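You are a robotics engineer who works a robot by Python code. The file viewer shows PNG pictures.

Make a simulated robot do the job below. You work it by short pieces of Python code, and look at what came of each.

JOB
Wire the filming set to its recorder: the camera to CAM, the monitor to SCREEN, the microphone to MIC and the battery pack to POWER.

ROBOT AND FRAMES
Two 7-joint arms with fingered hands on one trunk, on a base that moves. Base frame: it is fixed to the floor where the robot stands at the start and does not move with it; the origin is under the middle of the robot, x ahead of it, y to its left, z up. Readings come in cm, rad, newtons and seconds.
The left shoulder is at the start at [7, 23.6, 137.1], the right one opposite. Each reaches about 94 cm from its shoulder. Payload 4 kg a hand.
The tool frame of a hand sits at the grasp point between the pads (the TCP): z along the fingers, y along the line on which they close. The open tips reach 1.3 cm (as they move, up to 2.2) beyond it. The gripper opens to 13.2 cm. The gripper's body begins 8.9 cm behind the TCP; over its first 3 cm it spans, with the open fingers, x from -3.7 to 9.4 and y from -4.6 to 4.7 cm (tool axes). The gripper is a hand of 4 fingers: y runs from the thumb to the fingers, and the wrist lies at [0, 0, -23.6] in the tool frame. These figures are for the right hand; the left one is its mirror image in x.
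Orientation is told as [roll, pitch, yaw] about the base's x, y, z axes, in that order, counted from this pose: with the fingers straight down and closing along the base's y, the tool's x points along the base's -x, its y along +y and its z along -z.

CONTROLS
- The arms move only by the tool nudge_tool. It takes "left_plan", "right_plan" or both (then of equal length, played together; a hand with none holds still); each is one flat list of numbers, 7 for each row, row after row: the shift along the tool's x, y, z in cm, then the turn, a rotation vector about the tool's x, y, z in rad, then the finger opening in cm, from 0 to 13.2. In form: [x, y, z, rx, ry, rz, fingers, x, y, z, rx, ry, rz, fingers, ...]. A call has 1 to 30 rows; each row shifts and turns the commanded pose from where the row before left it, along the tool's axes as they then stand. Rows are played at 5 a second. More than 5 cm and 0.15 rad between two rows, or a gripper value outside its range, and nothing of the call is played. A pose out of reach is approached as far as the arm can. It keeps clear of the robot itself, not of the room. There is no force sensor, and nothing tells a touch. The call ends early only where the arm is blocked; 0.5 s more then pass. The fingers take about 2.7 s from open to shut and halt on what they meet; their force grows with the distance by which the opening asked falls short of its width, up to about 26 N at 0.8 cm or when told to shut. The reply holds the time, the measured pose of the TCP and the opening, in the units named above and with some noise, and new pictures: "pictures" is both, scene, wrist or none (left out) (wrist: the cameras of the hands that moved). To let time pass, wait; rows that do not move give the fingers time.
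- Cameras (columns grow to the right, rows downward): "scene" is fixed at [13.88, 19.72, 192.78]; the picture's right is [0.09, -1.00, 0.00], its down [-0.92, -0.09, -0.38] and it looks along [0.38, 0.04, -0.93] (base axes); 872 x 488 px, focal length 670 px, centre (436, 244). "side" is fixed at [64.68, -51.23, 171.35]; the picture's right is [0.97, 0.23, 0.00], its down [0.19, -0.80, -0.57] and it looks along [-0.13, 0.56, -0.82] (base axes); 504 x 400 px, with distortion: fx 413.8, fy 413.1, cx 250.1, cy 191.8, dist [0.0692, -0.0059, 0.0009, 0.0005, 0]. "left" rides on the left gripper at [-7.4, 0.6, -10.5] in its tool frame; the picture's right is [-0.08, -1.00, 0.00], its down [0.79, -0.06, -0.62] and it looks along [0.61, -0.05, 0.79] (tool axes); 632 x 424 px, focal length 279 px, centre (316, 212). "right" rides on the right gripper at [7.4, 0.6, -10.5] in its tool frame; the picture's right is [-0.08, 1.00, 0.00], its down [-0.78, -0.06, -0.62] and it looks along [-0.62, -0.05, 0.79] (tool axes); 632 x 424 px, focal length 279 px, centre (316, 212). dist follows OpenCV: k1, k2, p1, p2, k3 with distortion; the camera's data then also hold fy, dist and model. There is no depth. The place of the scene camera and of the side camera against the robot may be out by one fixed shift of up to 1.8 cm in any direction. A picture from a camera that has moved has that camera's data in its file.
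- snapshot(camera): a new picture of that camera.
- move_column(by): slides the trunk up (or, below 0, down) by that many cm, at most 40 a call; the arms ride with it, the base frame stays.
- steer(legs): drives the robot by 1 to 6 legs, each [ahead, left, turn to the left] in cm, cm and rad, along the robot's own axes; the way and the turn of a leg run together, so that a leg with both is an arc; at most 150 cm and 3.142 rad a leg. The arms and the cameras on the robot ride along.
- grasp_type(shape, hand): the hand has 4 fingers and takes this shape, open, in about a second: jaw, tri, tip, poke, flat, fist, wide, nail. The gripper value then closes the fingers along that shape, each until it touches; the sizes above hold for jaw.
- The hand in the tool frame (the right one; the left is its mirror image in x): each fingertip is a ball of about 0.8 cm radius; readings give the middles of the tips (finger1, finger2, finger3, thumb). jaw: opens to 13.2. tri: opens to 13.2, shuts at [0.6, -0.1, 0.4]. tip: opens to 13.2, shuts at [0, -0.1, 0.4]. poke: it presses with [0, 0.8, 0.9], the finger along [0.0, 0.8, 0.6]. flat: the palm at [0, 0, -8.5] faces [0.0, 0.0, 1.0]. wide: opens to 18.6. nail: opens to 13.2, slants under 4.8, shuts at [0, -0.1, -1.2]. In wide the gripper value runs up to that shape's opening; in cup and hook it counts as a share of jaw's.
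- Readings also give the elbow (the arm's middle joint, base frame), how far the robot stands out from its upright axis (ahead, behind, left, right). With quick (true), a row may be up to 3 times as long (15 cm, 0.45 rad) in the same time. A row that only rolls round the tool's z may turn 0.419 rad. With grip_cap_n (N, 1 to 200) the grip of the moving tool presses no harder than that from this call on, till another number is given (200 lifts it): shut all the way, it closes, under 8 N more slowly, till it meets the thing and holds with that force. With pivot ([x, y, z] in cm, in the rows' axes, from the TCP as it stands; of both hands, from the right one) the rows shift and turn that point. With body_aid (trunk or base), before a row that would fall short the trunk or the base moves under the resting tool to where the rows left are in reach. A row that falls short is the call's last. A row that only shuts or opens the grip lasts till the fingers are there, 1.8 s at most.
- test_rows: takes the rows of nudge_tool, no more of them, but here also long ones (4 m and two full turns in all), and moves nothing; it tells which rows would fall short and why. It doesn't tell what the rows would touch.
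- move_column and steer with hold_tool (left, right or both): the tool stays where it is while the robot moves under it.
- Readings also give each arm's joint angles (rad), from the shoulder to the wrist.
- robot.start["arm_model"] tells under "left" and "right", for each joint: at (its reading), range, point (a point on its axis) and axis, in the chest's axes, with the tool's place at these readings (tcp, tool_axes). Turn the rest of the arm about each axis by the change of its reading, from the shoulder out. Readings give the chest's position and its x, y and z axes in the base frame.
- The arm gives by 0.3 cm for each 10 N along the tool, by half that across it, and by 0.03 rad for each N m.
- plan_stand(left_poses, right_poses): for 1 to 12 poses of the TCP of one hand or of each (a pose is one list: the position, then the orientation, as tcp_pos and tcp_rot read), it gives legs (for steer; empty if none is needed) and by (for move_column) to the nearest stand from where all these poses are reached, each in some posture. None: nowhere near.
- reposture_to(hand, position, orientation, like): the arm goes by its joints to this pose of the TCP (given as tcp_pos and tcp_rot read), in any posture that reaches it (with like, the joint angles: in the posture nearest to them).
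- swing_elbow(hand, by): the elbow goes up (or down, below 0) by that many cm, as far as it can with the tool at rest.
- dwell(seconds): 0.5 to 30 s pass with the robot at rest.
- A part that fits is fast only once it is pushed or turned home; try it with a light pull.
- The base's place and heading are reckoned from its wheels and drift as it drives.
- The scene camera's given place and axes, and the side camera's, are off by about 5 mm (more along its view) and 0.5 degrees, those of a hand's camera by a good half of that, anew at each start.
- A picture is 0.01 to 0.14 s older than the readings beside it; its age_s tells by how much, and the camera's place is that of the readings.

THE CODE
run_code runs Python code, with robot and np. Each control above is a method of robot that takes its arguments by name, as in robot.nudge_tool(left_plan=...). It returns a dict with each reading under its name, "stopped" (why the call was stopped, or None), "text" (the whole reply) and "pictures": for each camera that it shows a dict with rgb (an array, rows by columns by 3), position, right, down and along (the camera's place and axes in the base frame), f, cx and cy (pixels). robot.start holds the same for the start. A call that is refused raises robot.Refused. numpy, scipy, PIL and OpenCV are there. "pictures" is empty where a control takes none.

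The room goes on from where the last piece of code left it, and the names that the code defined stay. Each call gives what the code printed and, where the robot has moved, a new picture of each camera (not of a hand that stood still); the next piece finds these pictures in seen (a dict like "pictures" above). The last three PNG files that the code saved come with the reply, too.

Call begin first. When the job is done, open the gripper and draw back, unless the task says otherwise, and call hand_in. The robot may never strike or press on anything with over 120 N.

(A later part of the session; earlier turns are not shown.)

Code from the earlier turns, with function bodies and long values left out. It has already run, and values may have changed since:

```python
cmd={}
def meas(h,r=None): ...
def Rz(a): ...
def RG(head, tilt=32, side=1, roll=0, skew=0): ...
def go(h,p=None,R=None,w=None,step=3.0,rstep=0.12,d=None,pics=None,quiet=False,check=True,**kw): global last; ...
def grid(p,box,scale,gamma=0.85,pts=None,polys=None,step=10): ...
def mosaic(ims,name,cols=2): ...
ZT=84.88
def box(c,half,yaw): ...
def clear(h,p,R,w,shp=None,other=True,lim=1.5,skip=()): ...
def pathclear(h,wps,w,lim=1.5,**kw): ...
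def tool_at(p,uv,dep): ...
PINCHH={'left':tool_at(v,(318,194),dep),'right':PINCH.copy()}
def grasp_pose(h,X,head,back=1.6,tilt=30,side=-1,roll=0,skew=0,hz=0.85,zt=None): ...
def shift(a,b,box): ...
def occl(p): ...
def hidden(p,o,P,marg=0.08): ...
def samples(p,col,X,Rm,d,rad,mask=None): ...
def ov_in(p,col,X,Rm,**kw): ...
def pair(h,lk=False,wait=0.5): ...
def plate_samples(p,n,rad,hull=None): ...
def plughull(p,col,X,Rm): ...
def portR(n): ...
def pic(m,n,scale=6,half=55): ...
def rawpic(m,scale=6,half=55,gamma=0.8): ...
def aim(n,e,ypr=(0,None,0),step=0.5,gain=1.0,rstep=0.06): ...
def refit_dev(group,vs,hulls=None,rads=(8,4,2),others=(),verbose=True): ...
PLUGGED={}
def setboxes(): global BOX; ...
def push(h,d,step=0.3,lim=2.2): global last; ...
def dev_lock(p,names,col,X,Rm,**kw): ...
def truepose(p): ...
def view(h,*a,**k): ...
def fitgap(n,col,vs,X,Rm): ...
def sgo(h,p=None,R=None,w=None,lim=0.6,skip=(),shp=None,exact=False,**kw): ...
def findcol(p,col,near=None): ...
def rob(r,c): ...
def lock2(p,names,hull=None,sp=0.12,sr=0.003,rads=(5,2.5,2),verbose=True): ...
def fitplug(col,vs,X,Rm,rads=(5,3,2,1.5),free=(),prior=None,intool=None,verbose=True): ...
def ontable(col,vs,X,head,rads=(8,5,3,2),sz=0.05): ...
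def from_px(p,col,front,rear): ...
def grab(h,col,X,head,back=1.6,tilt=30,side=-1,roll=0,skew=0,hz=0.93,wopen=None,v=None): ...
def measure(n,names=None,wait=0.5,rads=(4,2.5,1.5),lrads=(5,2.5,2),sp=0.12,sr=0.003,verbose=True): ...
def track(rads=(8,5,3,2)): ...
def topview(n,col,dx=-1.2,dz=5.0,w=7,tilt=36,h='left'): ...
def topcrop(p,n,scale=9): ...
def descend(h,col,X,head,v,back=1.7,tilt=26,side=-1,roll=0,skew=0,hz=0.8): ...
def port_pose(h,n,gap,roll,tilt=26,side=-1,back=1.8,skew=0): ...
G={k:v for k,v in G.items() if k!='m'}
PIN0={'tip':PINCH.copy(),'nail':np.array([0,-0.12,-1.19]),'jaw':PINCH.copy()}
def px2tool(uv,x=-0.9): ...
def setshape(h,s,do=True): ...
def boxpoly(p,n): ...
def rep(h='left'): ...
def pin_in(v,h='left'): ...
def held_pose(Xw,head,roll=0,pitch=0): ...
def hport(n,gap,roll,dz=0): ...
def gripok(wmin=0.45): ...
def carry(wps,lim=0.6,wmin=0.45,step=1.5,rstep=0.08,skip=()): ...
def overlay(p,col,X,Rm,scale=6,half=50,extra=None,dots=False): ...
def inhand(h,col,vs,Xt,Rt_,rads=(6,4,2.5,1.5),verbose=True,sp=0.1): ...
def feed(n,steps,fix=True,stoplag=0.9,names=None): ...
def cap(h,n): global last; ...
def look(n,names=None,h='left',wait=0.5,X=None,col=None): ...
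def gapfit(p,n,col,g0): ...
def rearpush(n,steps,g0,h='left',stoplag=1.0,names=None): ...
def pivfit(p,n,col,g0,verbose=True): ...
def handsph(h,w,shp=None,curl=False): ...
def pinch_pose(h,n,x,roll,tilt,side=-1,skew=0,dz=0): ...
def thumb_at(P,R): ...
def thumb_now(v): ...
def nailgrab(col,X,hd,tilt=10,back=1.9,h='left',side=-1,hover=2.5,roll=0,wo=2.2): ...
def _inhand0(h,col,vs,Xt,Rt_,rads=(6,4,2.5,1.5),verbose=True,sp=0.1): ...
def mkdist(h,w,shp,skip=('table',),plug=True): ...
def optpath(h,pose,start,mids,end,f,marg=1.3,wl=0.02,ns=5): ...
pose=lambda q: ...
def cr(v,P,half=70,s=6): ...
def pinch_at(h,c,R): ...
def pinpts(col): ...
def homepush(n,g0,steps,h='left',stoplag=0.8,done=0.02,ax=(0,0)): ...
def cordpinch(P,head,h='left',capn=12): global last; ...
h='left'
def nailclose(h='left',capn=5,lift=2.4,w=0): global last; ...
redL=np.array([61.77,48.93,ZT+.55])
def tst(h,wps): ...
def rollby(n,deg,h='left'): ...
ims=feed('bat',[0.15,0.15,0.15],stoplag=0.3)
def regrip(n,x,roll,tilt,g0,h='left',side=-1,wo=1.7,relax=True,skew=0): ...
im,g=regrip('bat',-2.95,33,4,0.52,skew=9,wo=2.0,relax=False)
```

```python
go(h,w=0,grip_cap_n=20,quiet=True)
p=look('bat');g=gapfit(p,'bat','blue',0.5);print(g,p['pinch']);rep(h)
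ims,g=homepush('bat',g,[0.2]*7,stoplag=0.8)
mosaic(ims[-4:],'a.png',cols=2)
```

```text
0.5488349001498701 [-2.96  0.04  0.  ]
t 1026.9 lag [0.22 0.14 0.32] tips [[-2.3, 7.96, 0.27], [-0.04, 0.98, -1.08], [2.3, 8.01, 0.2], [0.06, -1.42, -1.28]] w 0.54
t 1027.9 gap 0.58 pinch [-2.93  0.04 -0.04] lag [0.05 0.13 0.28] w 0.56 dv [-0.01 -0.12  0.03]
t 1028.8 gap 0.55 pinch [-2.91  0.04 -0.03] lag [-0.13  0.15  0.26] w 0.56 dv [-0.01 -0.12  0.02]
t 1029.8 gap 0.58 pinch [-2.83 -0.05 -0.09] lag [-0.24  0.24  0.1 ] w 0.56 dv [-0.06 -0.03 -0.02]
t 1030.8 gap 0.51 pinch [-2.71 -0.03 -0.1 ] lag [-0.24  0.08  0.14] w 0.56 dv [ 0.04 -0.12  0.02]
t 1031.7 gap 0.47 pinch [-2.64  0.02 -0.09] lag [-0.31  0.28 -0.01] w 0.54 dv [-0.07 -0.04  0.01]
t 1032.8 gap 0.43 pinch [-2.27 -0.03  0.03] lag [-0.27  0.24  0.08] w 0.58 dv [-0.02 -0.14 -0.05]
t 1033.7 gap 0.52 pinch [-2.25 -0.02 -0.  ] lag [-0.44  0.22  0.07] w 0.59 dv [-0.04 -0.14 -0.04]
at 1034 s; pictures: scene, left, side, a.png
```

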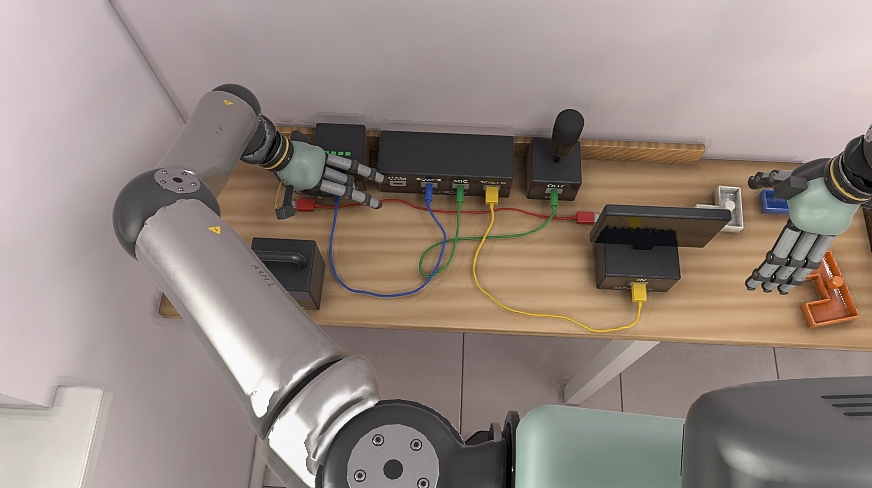

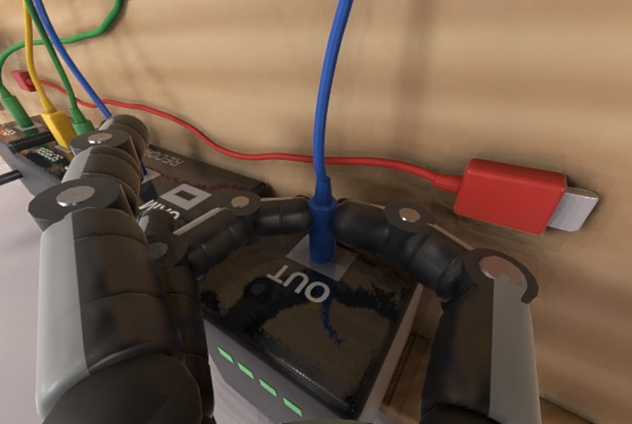

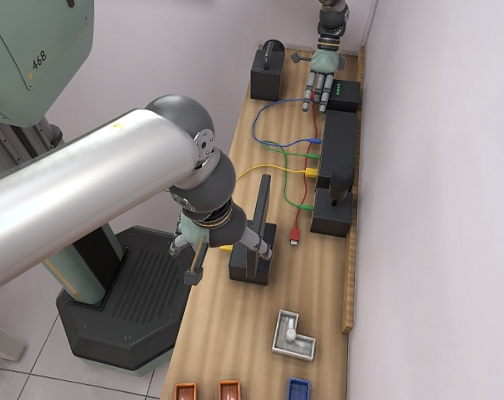

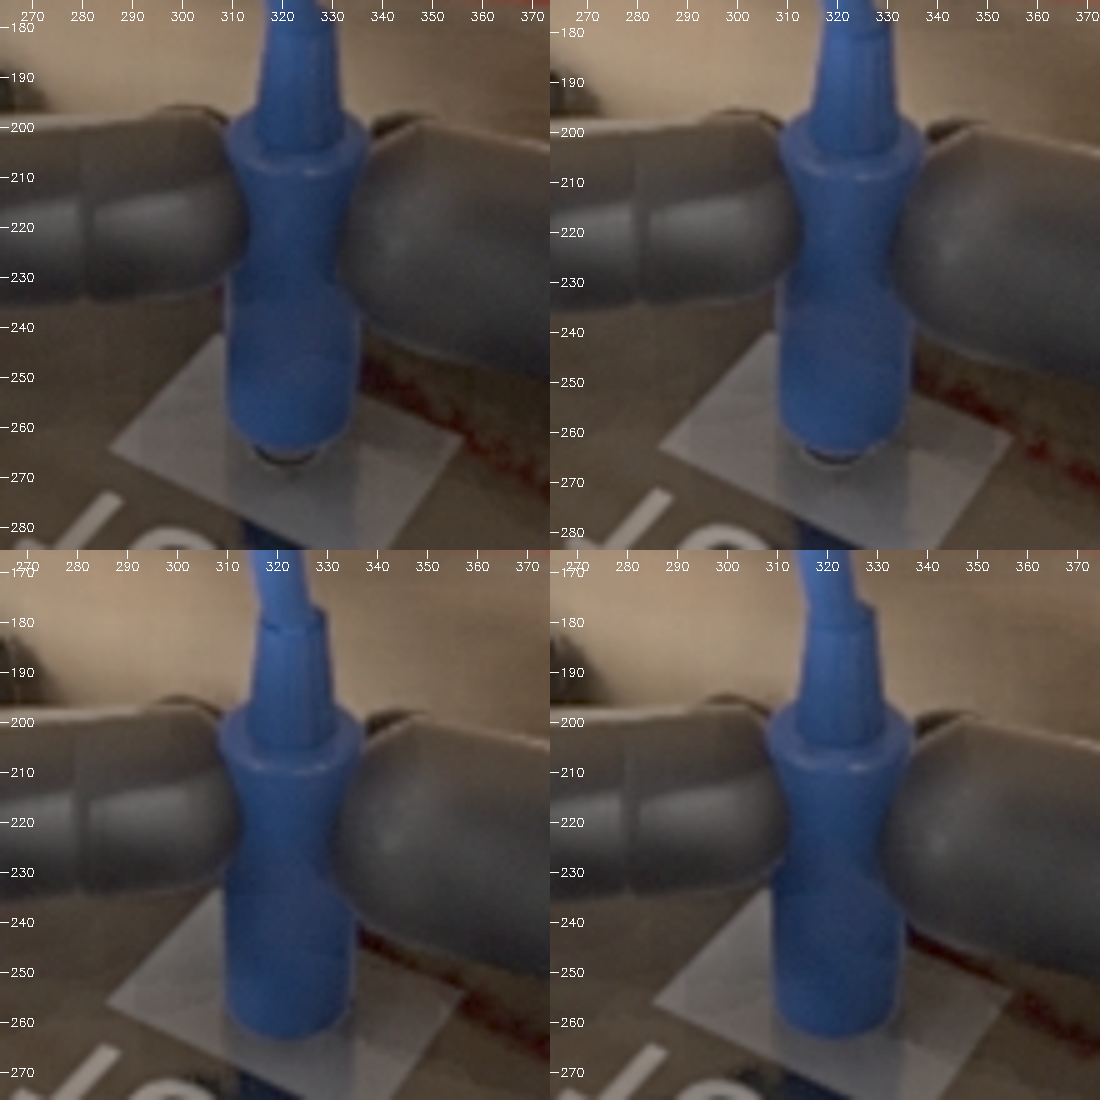

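```python
p=look('bat');print([gapfit(p,'bat','blue',g0) for g0 in (-0.1,0.05,0.2)])
ims,g=homepush('bat',0.0,[0.2],stoplag=0.8)
ims2,g=rearpush('bat',[-0.85,-0.2],0,stoplag=2)
mosaic(ims+ims2,'a.png',cols=3)
```

```text
[np.float64(0.03587817407975871), np.float64(0.03344450070126461), np.float64(0.03660018367060744)]
t 1035.3 gap 0.00 pinch [-2.23 -0.02  0.02] lag [-0.66  0.13  0.09] w 0.6 dv [ 0.02 -0.09 -0.02]
t 1036.7 gap -0.01 pinch [-2.35 -0.04  0.1 ] lag [0.22 0.04 0.19] w 0.61 dv [ 0.04 -0.14 -0.  ]
t 1037.9 gap -0.05 pinch [-2.36 -0.04  0.13] lag [0.33 0.07 0.23] w 0.53 dv [ 0.08 -0.15 -0.03]
at 1038 s; pictures: scene, side, a.png
```

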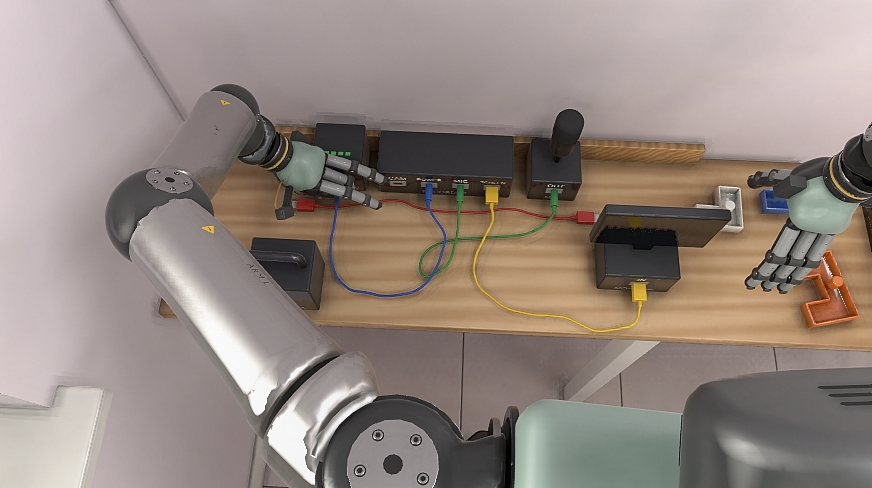

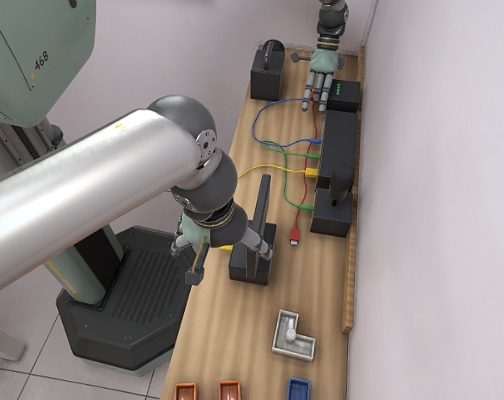

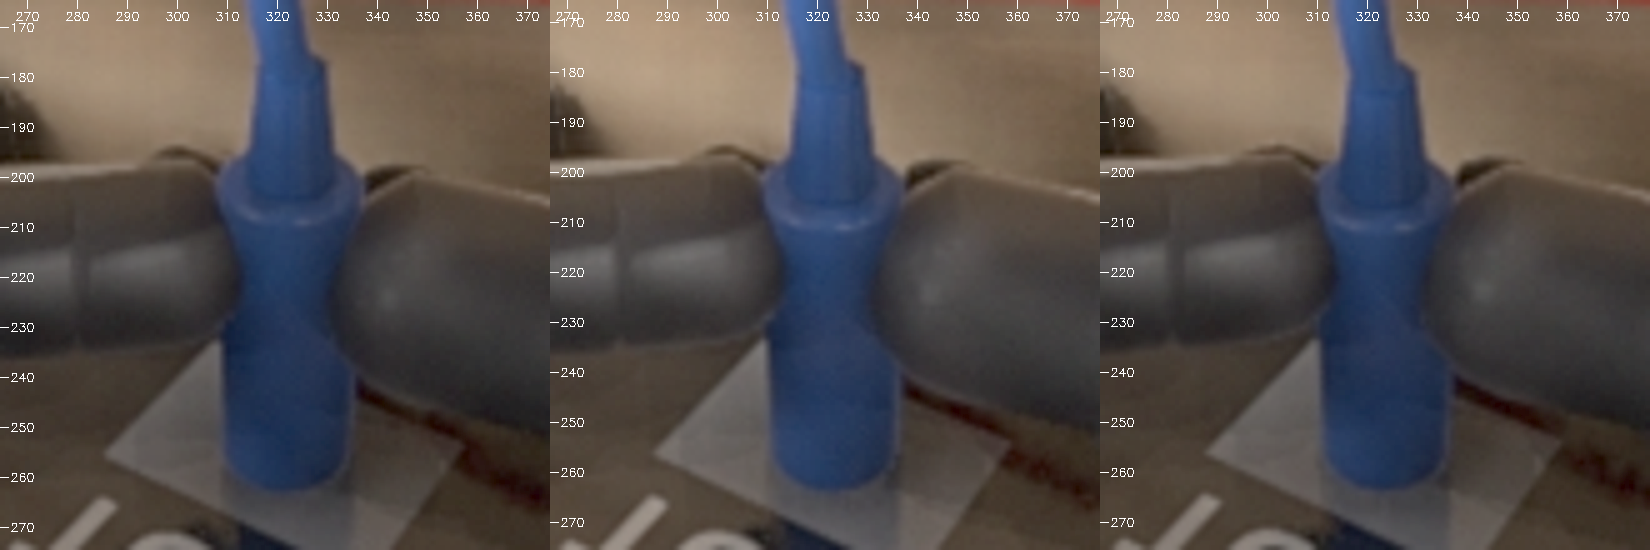

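```python
push(h,portR('bat')@[0.12,0,0])
go(h,w=2.2,grip_cap_n=200,quiet=True)
p=look('bat');print('gap',gapfit(p,'bat','blue',0));ims=[grid(p,(250,160,400,300),4,gamma=0.6)]
R=cmd[h][1];p1=cmd[h][0]-R[:,2]*2.5+[-0.3,0,0.5]
PLUGGED['bat']='blue';setboxes();BOX['redL']=box(redL-Rz(95)[:,0]*1.3,(2.4,1.05,.55),95)
p2=p1+[-1.0,0,6]
print(pathclear(h,[(p1,R),(p2,R)],2.2,lim=1.0,shp='nail'))
go(h,p1,R,step=0.8,quiet=True);go(h,p2,R,step=1.5)
```

```text
gap -0.008288370441055895
[(0.25, 'pbat', 'th'), (0.25, 'redL', 'th'), (0.39, 'pbat', 'f2'), (0.79, 'cbat', 'f2'), (0.88, 'cbat', 'th'), (0.89, 'bat', 'th')]
left t 1043.0 pos [61.73 42.18 96.87] rot [0.571, 0.063, 3.073] w 2.32 err [0.14 0.08 0.34] rerr [ 0.3 -0.3  0.2] elb [34.32, 52.53, 137.13] q [1.623, 1.08, -2.152, 1.213, -0.906, 0.759, 0.18]
at 1043 s; pictures: scene, left, side
```

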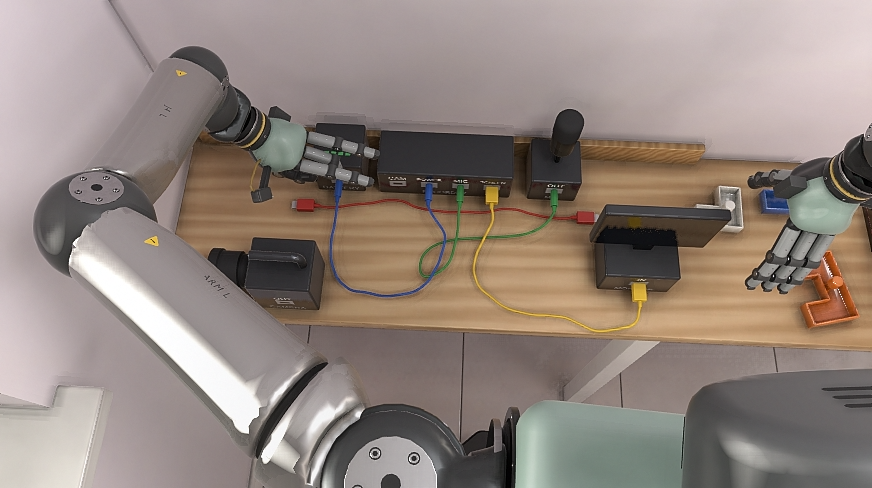

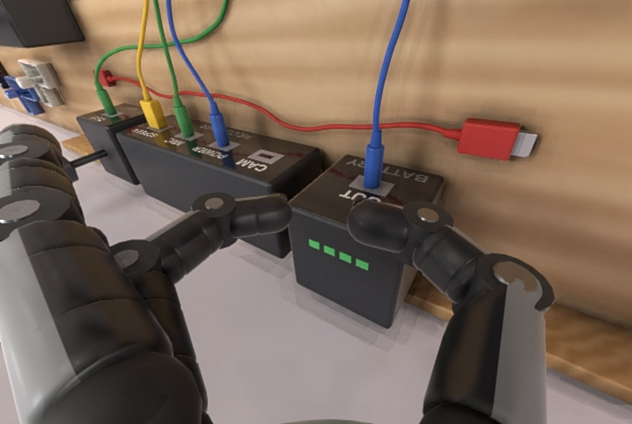

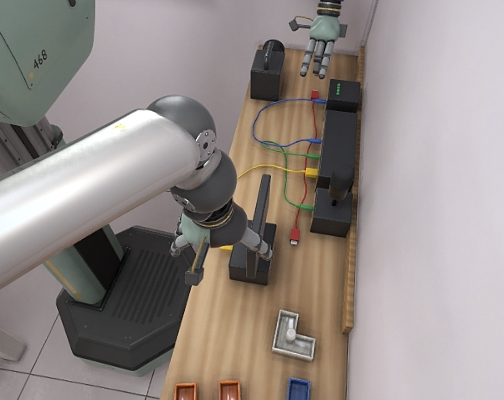

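```python
R=RG(-40,0,-1,roll=10);p=np.array([61,45,103.]);R2=RG(-85,0,-1);p2=np.array([62,48,103.])
print(pathclear(h,[(p,R),(p2,R2)],2.2,lim=2.5,shp='nail'));tst(h,[(p,R),(p2,R2)])
go(h,p,R,step=2);go(h,p2,R2,step=2)
```

```text
[]
4 every row is in reach
left t 1044.8 pos [ 61.15  45.09 103.32] rot [0.169, -0.003, 2.44] w 2.32 err [0.15 0.09 0.32] rerr [ 0.4 -0.1 -0.2] elb [36.38, 50.64, 142.89] q [1.895, 0.976, -2.224, 1.349, -1.297, 0.415, -0.356]  
left t 1046.7 pos [ 62.03  48.17 103.2 ] rot [-0.004, -0.004, 1.663] w 2.32 err [0.03 0.17 0.2 ] rerr [ 0.2 -0.2  0.3] elb [34.43, 51.8, 142.99] q [1.974, 1.031, -2.288, 1.457, -1.223, 0.236, -1.075]
at 1047 s; pictures: scene, left, side
```

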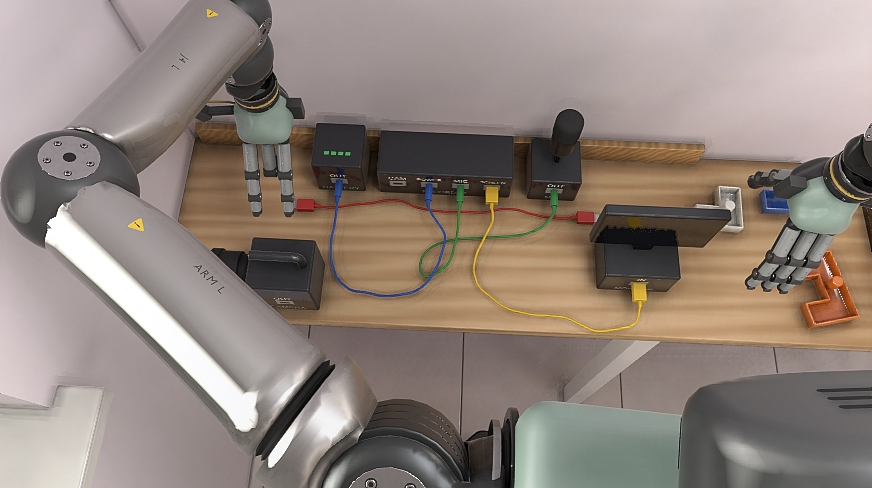

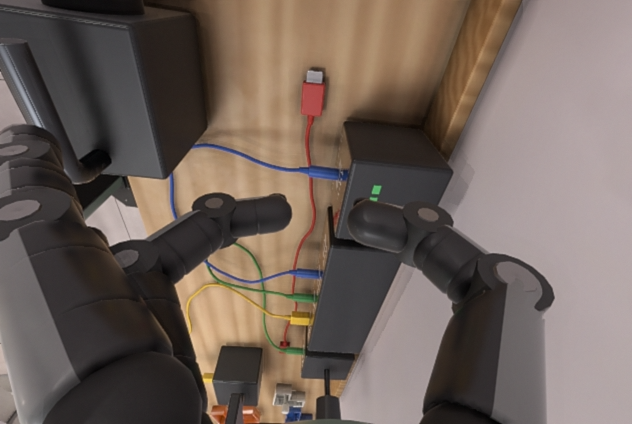

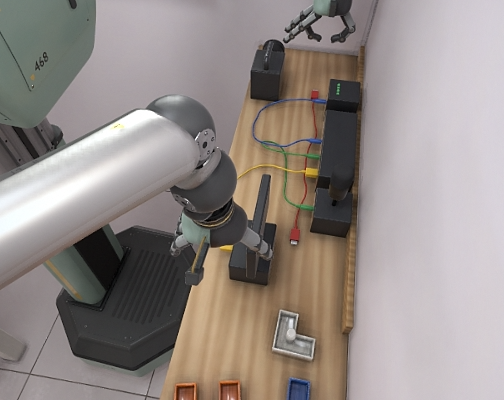

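```python
v=view(h,lk=False)
XL,hL=from_px(v,'red',(314,84),(312,113));XL,hL=ontable('red',[v],XL,hL);print(XL,hL)
setshape(h,'tip')
for w in (3.2,2.0,1.4,0.9,0.4,0.0):
    go(h,w=w,quiet=True);last=robot.dwell(seconds=0.5);print(w,last['left_width'],last['left_fingertips'])
go(h,w=3.2,quiet=True)
for hz in (0.85,):
  for back in (1.2,1.5):
    for roll in (0,8):
      for tilt in (0,10,20):
        gp,gR=grasp_pose(h,XL-Rz(hL)[:,0]*back,hL-180,0,tilt,-1,roll,hz=hz)
        print(back,roll,tilt,clear(h,gp,gR,3.2,lim=1.5,skip=('redL',)))
```

```text
red X [61.74 48.75 85.44] ypr [94.59 -0.07 -0.12] n [73] med|r| 0.21 
[61.74 48.75 85.44] 94.59005684340526
tip 13.12 [[-2.37, 10.16, -1.23], [0.03, 7.21, 0.6], [2.26, 10.19, -1.17], [0.06, -7.21, 0.46]]
3.2 3.19 [[-2.37, 10.16, -1.23], [-0.02, 2.35, 0.58], [2.26, 10.19, -1.17], [0.05, -2.64, 0.34]]
2.0 2.09 [[-2.28, 10.23, -1.38], [0.02, 1.72, 0.52], [2.32, 10.21, -1.23], [0.05, -1.87, 0.25]]
1.4 1.33 [[-2.29, 9.92, -0.88], [-0.03, 1.51, 0.39], [2.32, 10.08, -1.1], [0.01, -1.61, 0.29]]
0.9 0.88 [[-2.29, 10.15, -1.19], [0.0, 1.31, 0.46], [2.29, 10.29, -1.2], [0.03, -1.44, 0.42]]
0.4 0.39 [[-2.27, 10.12, -1.06], [0.01, 0.97, 0.46], [2.3, 10.23, -1.24], [0.01, -1.14, 0.32]]
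0.0 0.0 [[-2.31, 9.14, -0.28], [0.06, 0.44, 0.53], [2.38, 9.29, -0.42], [-0.09, -0.61, 0.32]]
1.2 0 0 [(-0.82, 'cam', 'f1'), (-0.64, 'cam', 'f3'), (0.02, 'table', 'f2'), (0.02, 'table', 'th'), (0.9, 'bat', 'th'), (1.04, 'bat', 'palm')]
1.2 0 10 [(-0.83, 'cam', 'f1'), (-0.65, 'cam', 'f3'), (0.02, 'table', 'f2'), (0.02, 'table', 'th'), (1.2, 'table', 'f1'), (1.42, 'bat', 'th')]
1.2 0 20 [(-0.83, 'cam', 'f1'), (-0.66, 'cam', 'f3'), (0.02, 'table', 'f2'), (0.02, 'table', 'th'), (0.74, 'table', 'f1'), (1.44, 'bat', 'th')]
1.2 8 0 [(-0.5, 'cam', 'f1'), (-0.32, 'cam', 'f3'), (-0.31, 'table', 'th'), (0.37, 'table', 'f2'), (0.51, 'bat', 'palm'), (0.92, 'bat', 'th')]
1.2 8 10 [(-0.57, 'cam', 'f1'), (-0.31, 'table', 'th'), (-0.28, 'cam', 'f3'), (0.37, 'table', 'f2'), (1.41, 'bat', 'th'), (1.49, 'bat', 'palm')]
1.2 8 20 [(-0.64, 'cam', 'f1'), (-0.32, 'table', 'th'), (-0.25, 'cam', 'f3'), (0.37, 'table', 'f2'), (1.45, 'bat', 'th')]
1.5 0 0 [(-0.81, 'cam', 'f1'), (-0.62, 'cam', 'f3'), (0.02, 'table', 'f2'), (0.02, 'table', 'th'), (0.6, 'bat', 'th'), (1.02, 'bat', 'palm')]
1.5 0 10 [(-0.82, 'cam', 'f1'), (-0.64, 'cam', 'f3'), (0.02, 'table', 'f2'), (0.02, 'table', 'th'), (1.13, 'bat', 'th'), (1.2, 'table', 'f1')]
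1.5 0 20 [(-0.82, 'cam', 'f1'), (-0.65, 'cam', 'f3'), (0.02, 'table', 'f2'), (0.02, 'table', 'th'), (0.74, 'table', 'f1'), (1.17, 'bat', 'th')]
1.5 8 0 [(-0.49, 'cam', 'f1'), (-0.31, 'cam', 'f3'), (-0.31, 'table', 'th'), (0.37, 'table', 'f2'), (0.48, 'bat', 'palm'), (0.62, 'bat', 'th')]
1.5 8 10 [(-0.56, 'cam', 'f1'), (-0.31, 'table', 'th'), (-0.27, 'cam', 'f3'), (0.37, 'table', 'f2'), (1.12, 'bat', 'th'), (1.31, 'bat', 'palm')]
1.5 8 20 [(-0.63, 'cam', 'f1'), (-0.32, 'table', 'th'), (-0.24, 'cam', 'f3'), (0.37, 'table', 'f2'), (1.17, 'bat', 'th')]
at 1060 s; pictures: scene, left, side
```

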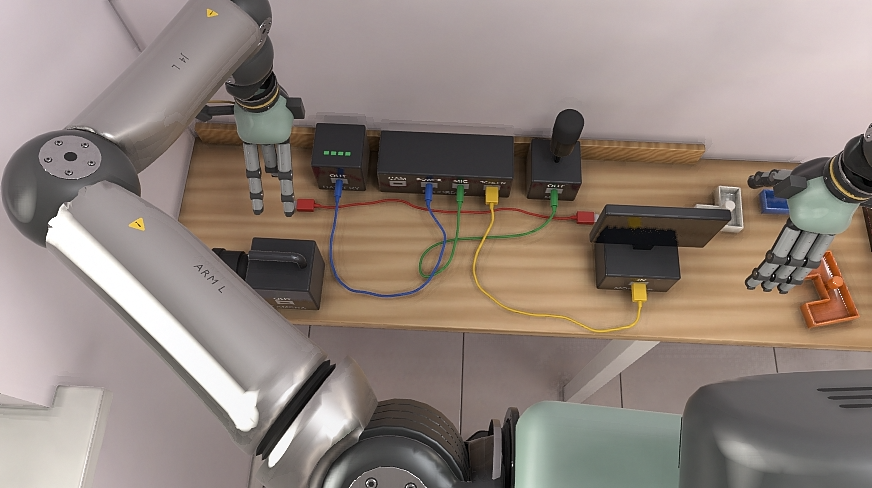

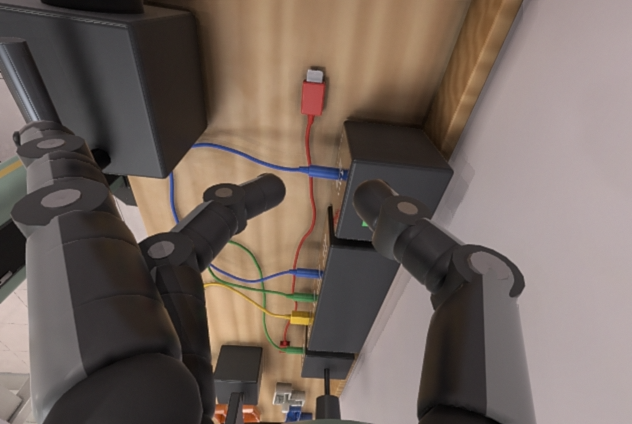

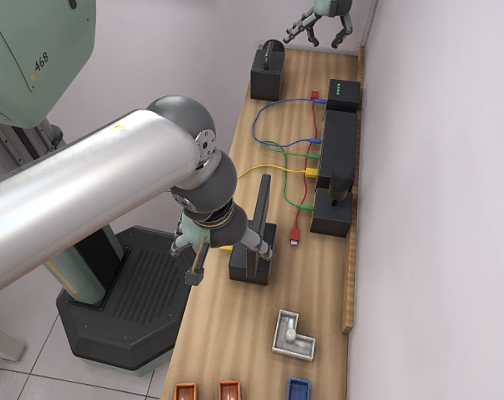

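```python
print(PIN0)
PIN0.setdefault('jaw',PIN0['tip'])
setshape(h,'jaw');go(h,w=3.4,quiet=True)
gp,gR=grasp_pose(h,XL-Rz(hL)[:,0]*1.25,hL-180,0,0,-1,0,hz=0.9)
print(clear(h,gp,gR,3.4,lim=1.5,skip=('redL',)),pathclear(h,[(gp+[0,0,2.5],gR),(gp,gR)],3.4,lim=1.5,skip=('redL',)))
sgo(h,gp+[0,0,5],gR,w=3.4,step=2,skip=('redL',));sgo(h,gp+[0,0,2.2],gR,w=3.4,step=1.2,skip=('redL',))
v=view(h,lk=False);XL,hL=ontable('red',[v],XL,hL);rep(h)
mosaic([overlay(v,'red',XL,Rz(hL),scale=4,half=90)],'a.png',cols=1)
```

```text
{'tip': array([ 0.  , -0.1 ,  0.47]), 'nail': array([ 0.  , -0.12, -1.19]), 'jaw': array([ 0.  , -0.1 ,  0.47])}
jaw 13.18 [[-2.25, 7.36, 0.45], [-0.02, 7.17, 0.58], [2.33, 7.3, 0.57], [0.09, -7.33, 0.45]]
[(0.07, 'table', 'f1'), (0.07, 'table', 'f2'), (0.07, 'table', 'f3'), (0.07, 'table', 'th'), (0.84, 'bat', 'th'), (1.08, 'bat', 'palm')] [(0.07, 'table', 'f1'), (0.07, 'table', 'f2'), (0.07, 'table', 'f3'), (0.07, 'table', 'th'), (0.84, 'bat', 'th'), (1.08, 'bat', 'palm')]
left t 1065.1 pos [61.89 47.38 91.56] rot [-0.005, -0.003, 1.654] w 3.37 err [ 0.06 -0.05  0.23] rerr [ 0.2 -0.3  0.2] elb [36.85, 50.65, 137.01] q [1.599, 0.991, -2.145, 1.335, -1.03, 0.131, -1.101]  
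left t 1066.2 pos [62.   47.58 88.71] rot [-0.007, -0.001, 1.653] w 3.37 err [0.17 0.15 0.18] rerr [ 0.1 -0.4  0.1] elb [37.17, 50.37, 135.2] q [1.552, 0.969, -2.149, 1.295, -0.986, 0.136, -1.105]  
red X [61.7  48.55 85.48] ypr [94.28  0.24 -0.1 ] n [97] med|r| 0.18 
t 1066.7 lag [0.14 0.17 0.17] tips [[-2.36, 2.54, 0.55], [-0.02, 2.53, 0.5], [2.28, 2.4, 0.48], [-0.02, -2.67, 0.33]] w 3.37
at 1067 s; pictures: scene, left, side, a.png
```

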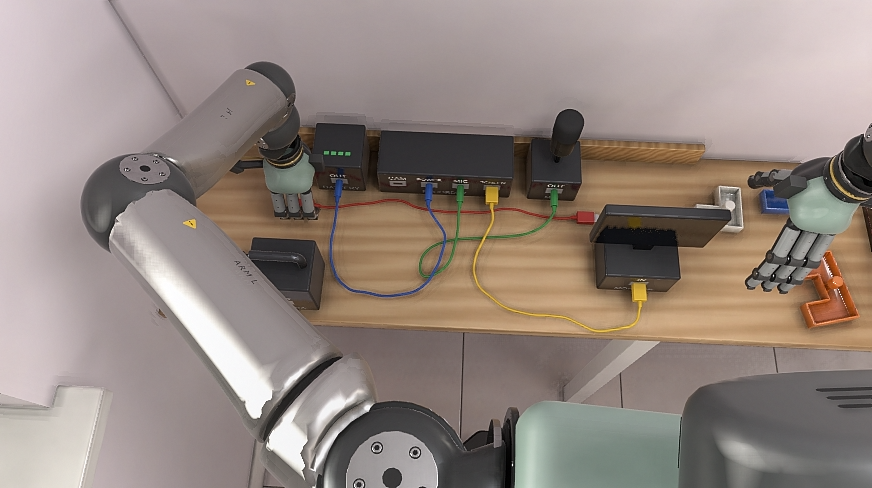

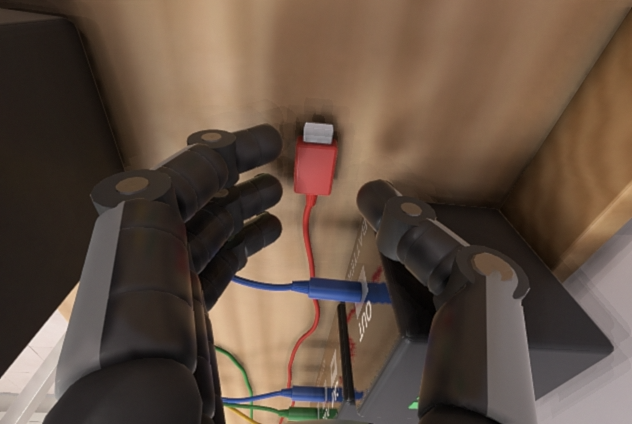

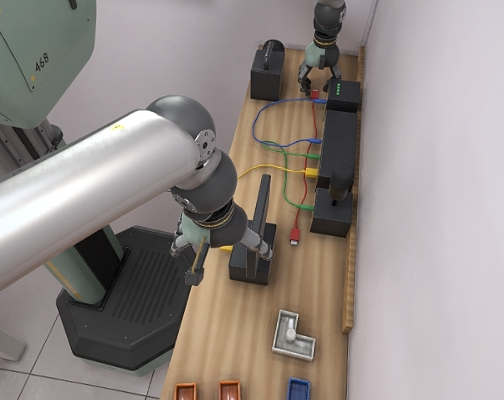

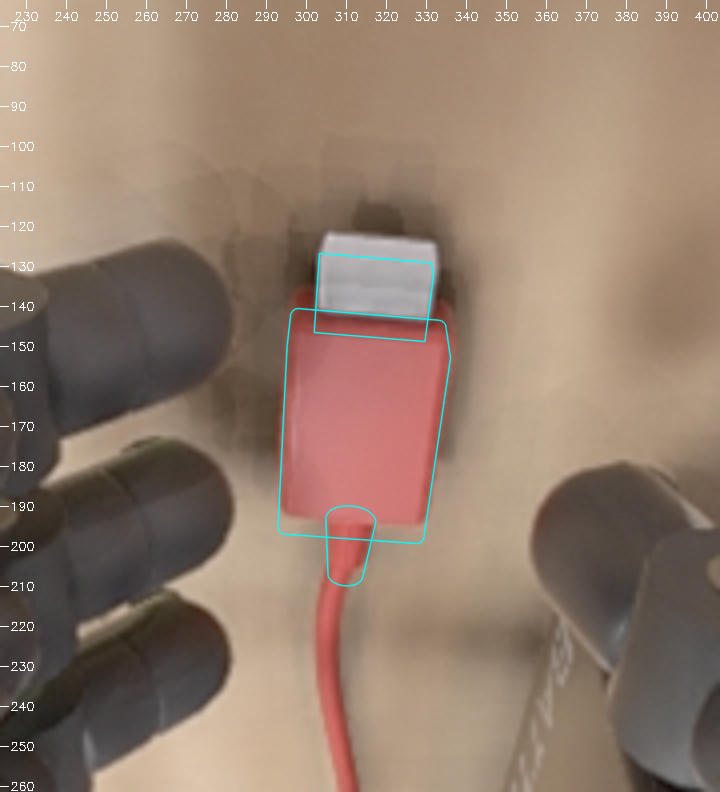

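```python
XL=XL+Rz(hL)[:,0]*0.3
t,Rt=truepose(v);c=t+Rt@PINCHH[h];tg=XL-Rz(hL)[:,0]*1.25;tg[2]=ZT+1.1
push(h,tg-c,step=0.8);v=view(h,lk=False);rep(h);t,Rt=truepose(v);print(t+Rt@PINCHH[h]-[0,0,ZT])
push(h,(0,0,-0.2));v=view(h,lk=False);rep(h);t,Rt=truepose(v);print(t+Rt@PINCHH[h]-[0,0,ZT])
ims=[grid(v,(230,110,410,290),4)]
go(h,w=1.2,grip_cap_n=8,quiet=True);v=view(h,lk=False,wait=1);rep(h)
ims.append(grid(v,(230,110,410,290),4));mosaic(ims,'a.png')
```

```text
t 1068.2 lag [0.2  0.22 0.29] tips [[-2.36, 2.54, 0.55], [-0.02, 2.53, 0.5], [2.28, 2.4, 0.48], [-0.02, -2.67, 0.33]] w 3.37
[61.78 47.66  1.26]
t 1069.2 lag [0.18 0.03 0.36] tips [[-2.36, 2.54, 0.55], [-0.02, 2.53, 0.5], [2.28, 2.4, 0.48], [-0.02, -2.67, 0.33]] w 3.37
[61.84 47.66  1.07]
t 1071.5 lag [0.17 0.05 0.36] tips [[-2.23, 1.4, 0.35], [-0.03, 1.75, 0.55], [2.28, 1.37, 0.39], [0.06, -1.57, 0.28]] w 1.79
at 1071 s; pictures: scene, left, side, a.png
```

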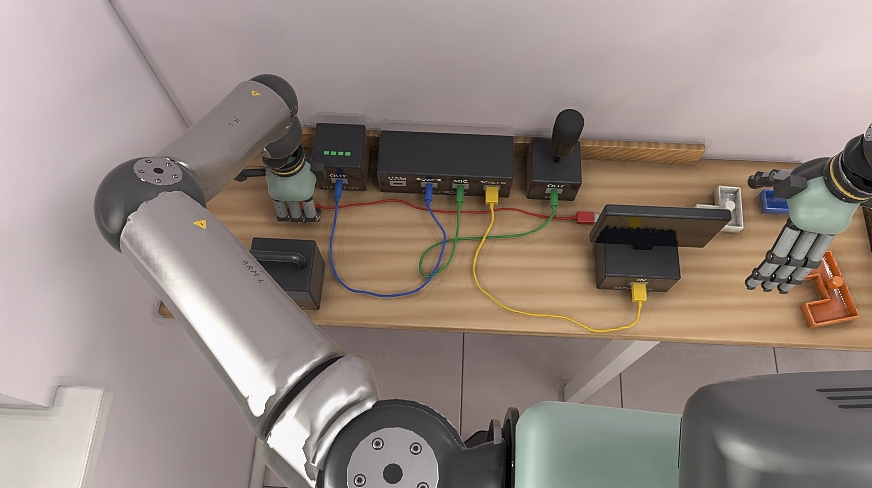

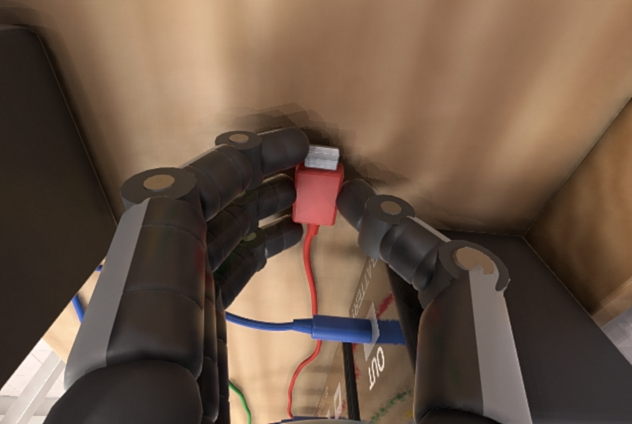

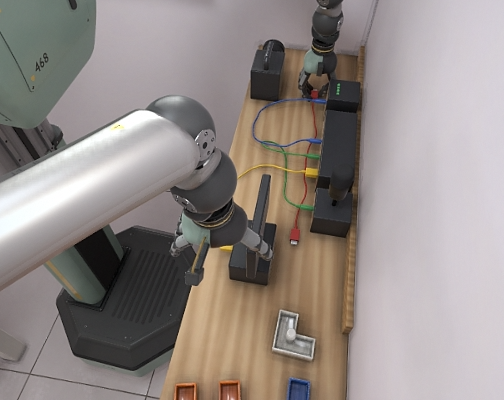

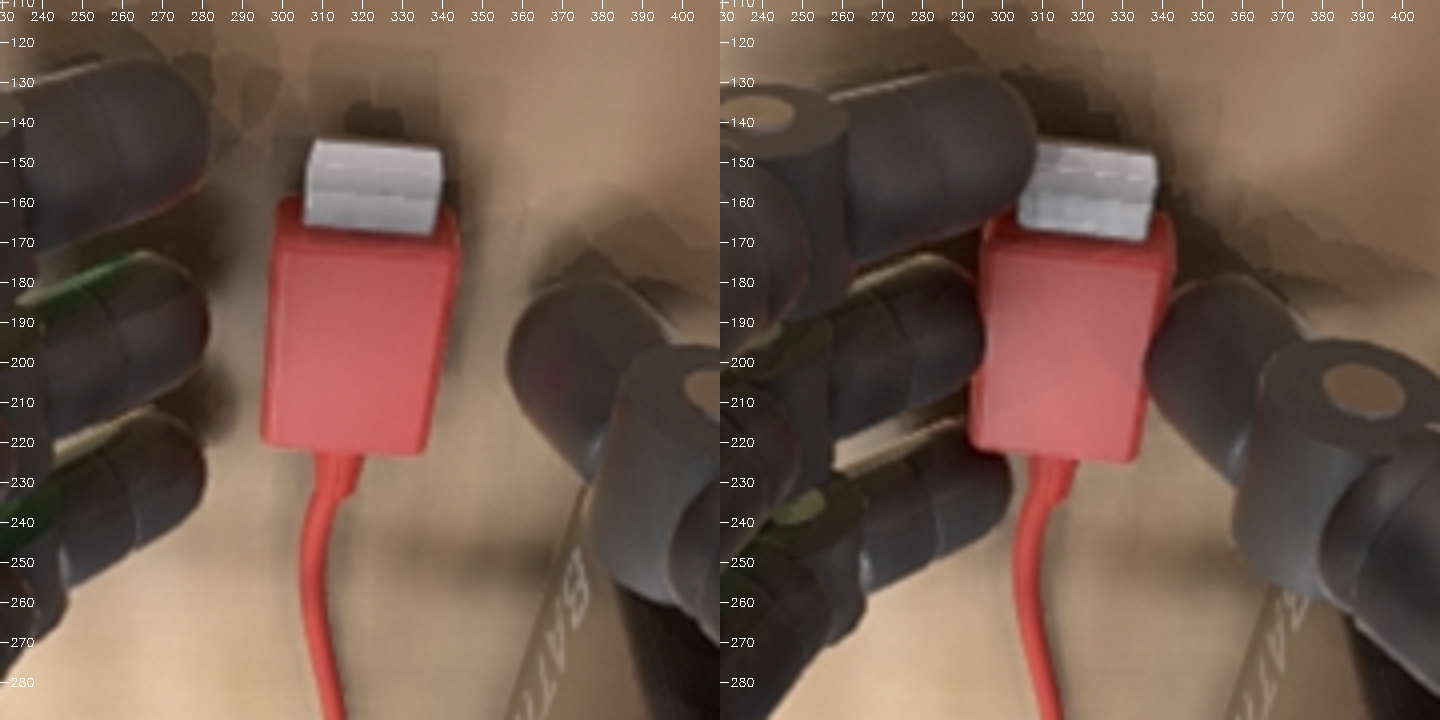

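```python
push(h,(0,0,0.6));ims=[]
for d in ([-0.9,3,0],[-0.8,3,0],[-0.5,2.6,0]):
    p=cmd[h][0]+d;print(clear(h,p,cmd[h][1],1.8,lim=2,skip=('redL','table')))
    go(h,p,step=0.8);v=view(h,lk=False);ims.append(grid(v,(200,110,440,424),2))
mosaic(ims,'a.png',cols=3)
```

```text
[]
left t 1073.3 pos [60.96 50.65 87.02] rot [-0.005, -0.002, 1.654] w 1.79 err [0.25 0.11 0.3 ] rerr [ 0.1 -0.3  0.2] elb [36.61, 50.83, 134.2] q [1.508, 0.993, -2.155, 1.23, -0.942, 0.162, -1.175]  
[]
left t 1075.0 pos [60.08 53.62 87.06] rot [-0.007, -0.001, 1.654] w 1.79 err [0.17 0.08 0.34] rerr [ 0.1 -0.4  0.2] elb [35.56, 51.42, 134.13] q [1.503, 1.021, -2.168, 1.18, -0.934, 0.195, -1.241]  
[]
left t 1076.8 pos [59.64 56.24 87.  ] rot [-0.007, -0.003, 1.654] w 1.66 err [0.23 0.1  0.28] rerr [ 0.2 -0.4  0.2] elb [35.04, 51.63, 133.94] q [1.496, 1.035, -2.178, 1.121, -0.927, 0.236, -1.3]
at 1077 s; pictures: scene, left, side, a.png
```

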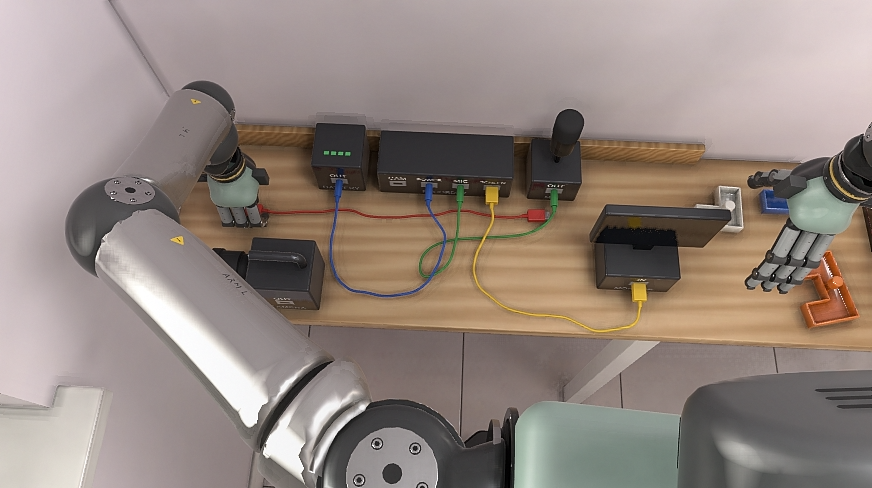

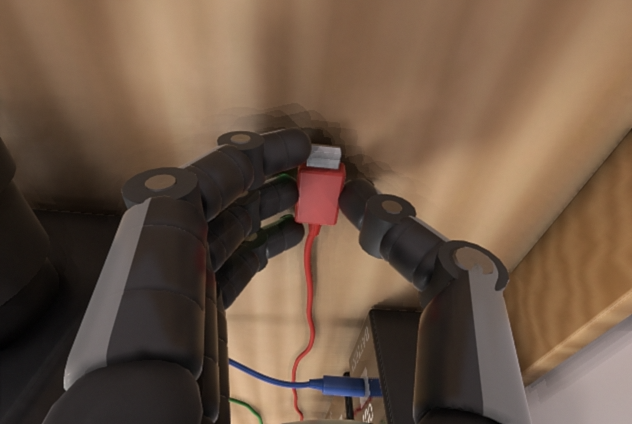

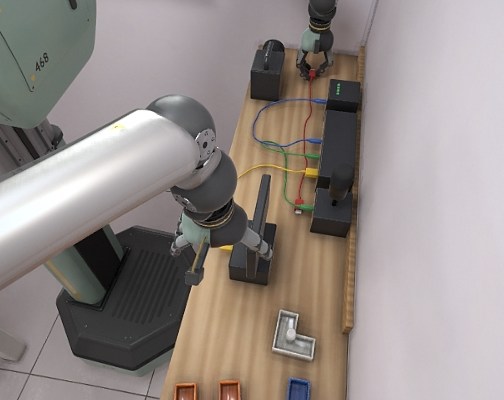

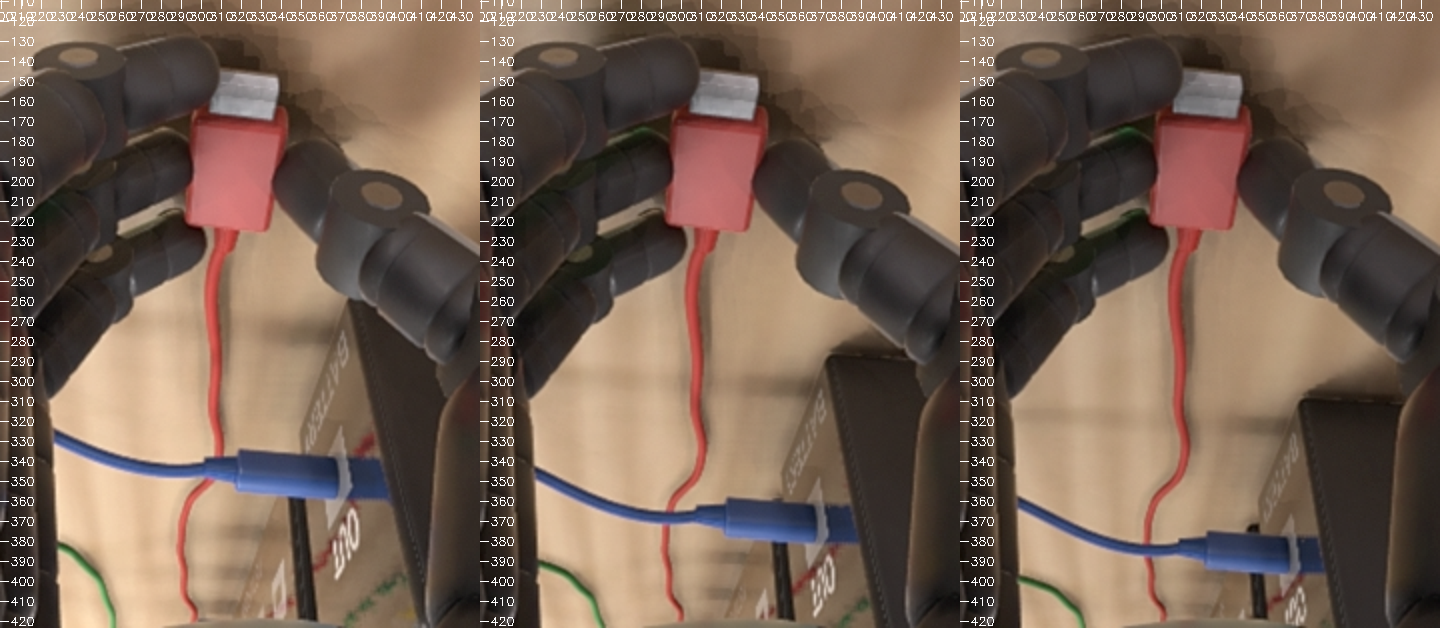

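```python
push(h,(0,0,-0.55),step=0.3);go(h,w=3.4,grip_cap_n=200,quiet=True)
push(h,(0,0,3),step=1);v=view(h,lk=False)
XL,hL=from_px(v,'red',(318,135),(313,185))
print(XL,hL)
mosaic([grid(v,(230,70,410,250),4)],'a.png',cols=1)
```

```text
[59.38 57.73 85.58] 94.28497912880164
at 1081 s; pictures: scene, left, side, a.png
```

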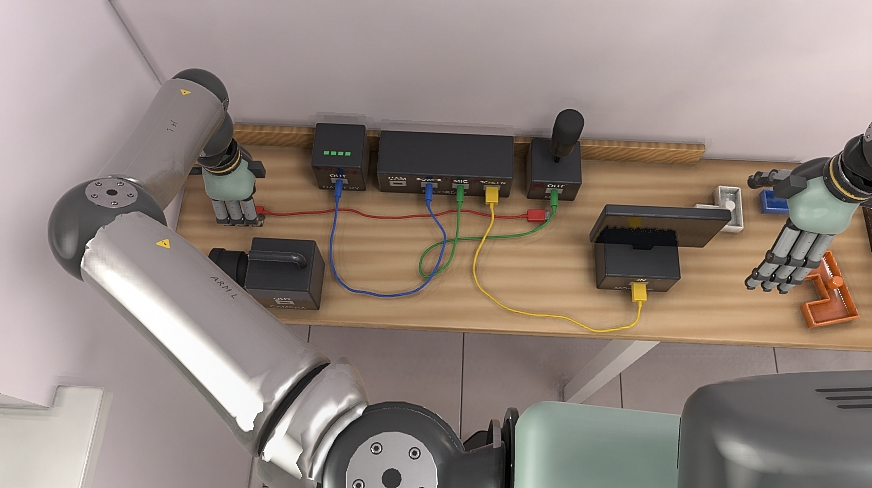

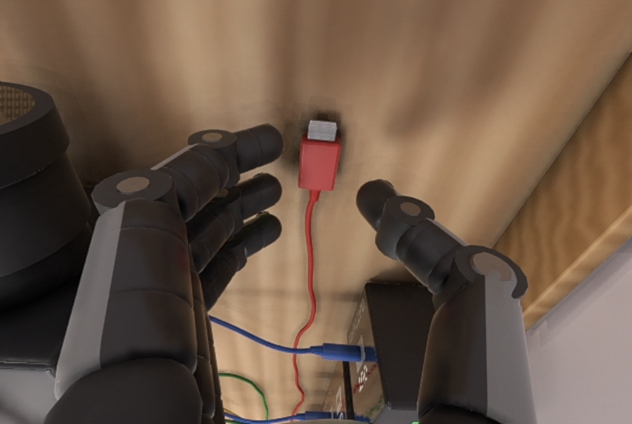

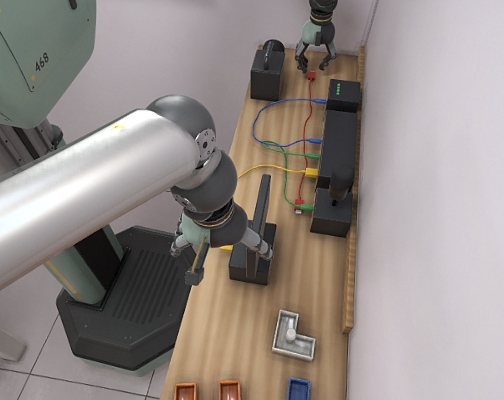

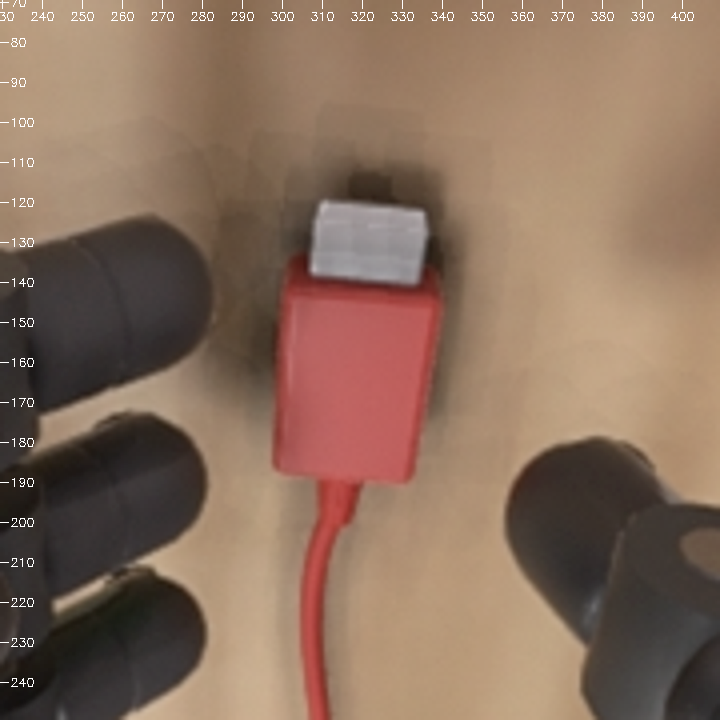

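```python
del BOX['redL']
push(h,(0,-3,14),step=2.5)
setshape(h,'tip');go(h,w=3.2,quiet=True)
for back in (1.7,2.0):
  for tilt in (20,26,32,38):
    pp,RR=pinch_pose(h,'cam',-back+0.1,0,tilt,dz=0.3)
    gp,gR=grasp_pose(h,XL,hL,back,tilt,-1,0,hz=0.85)
    print(back,tilt,clear(h,pp,RR,2.0,shp='held',lim=1.5),'| grasp',clear(h,gp,gR,3.2,lim=1.5))
for tilt in (26,32):
    pp,RR=pinch_pose(h,'cam',-4,0,tilt,dz=0.3)
    tst(h,[((56,48,106),RG(-40,10,-1)),((46,42,106),RG(0,20,-1)),((38,44,102),RR),(pp,RR)])
```

```text
tip 13.15 [[-2.32, 9.89, -0.88], [-0.04, 7.28, 0.59], [2.31, 9.6, -0.73], [0.08, -7.29, 0.53]]
1.7 20 [(0.51, 'cam', 'f3'), (0.72, 'cam', 'th'), (0.79, 'cam', 'f2')] | grasp [(0.02, 'table', 'f2'), (0.02, 'table', 'th'), (0.74, 'table', 'f1')]
1.7 26 [(0.73, 'cam', 'th'), (0.79, 'cam', 'f2'), (1.11, 'cam', 'f3')] | grasp [(0.01, 'table', 'th'), (0.02, 'table', 'f2'), (0.45, 'table', 'f1')]
1.7 32 [(0.74, 'cam', 'th'), (0.78, 'cam', 'f2')] | grasp [(0.01, 'table', 'th'), (0.02, 'table', 'f2'), (0.16, 'table', 'f1'), (0.4, 'pbat', 'cam'), (0.62, 'cbat', 'cam')]
1.7 38 [(0.74, 'cam', 'th'), (0.78, 'cam', 'f2')] | grasp [(-0.96, 'pbat', 'cam'), (-0.81, 'cbat', 'cam'), (-0.13, 'table', 'f1'), (0.01, 'table', 'th'), (0.03, 'table', 'f2'), (0.66, 'bat', 'palm')]
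2.0 20 [(0.78, 'cam', 'f3'), (1.02, 'cam', 'th'), (1.09, 'cam', 'f2')] | grasp [(0.02, 'table', 'f2'), (0.02, 'table', 'th'), (0.74, 'table', 'f1')]
2.0 26 [(1.03, 'cam', 'th'), (1.09, 'cam', 'f2'), (1.39, 'cam', 'f3')] | grasp [(0.01, 'table', 'th'), (0.02, 'table', 'f2'), (0.45, 'table', 'f1')]
2.0 32 [(1.04, 'cam', 'th'), (1.08, 'cam', 'f2')] | grasp [(0.01, 'table', 'th'), (0.02, 'table', 'f2'), (0.16, 'table', 'f1'), (0.27, 'pbat', 'cam'), (0.48, 'cbat', 'cam')]
2.0 38 [(1.04, 'cam', 'th'), (1.08, 'cam', 'f2')] | grasp [(-1.12, 'pbat', 'cam'), (-1.0, 'cbat', 'cam'), (-0.13, 'table', 'f1'), (0.01, 'table', 'th'), (0.03, 'table', 'f2'), (0.57, 'bat', 'palm')]
7 every row is in reach
7 left hand would fall short: row 5 (row 5: joint 4, 5 at its end (1 is at the shoulder); short by 2.3 cm and 0.052 rad; another posture of the arm reaches the last pose; with body_aid the robot looks for a place from which the rows are in reach)
at 1086 s; pictures: scene, left, side
```

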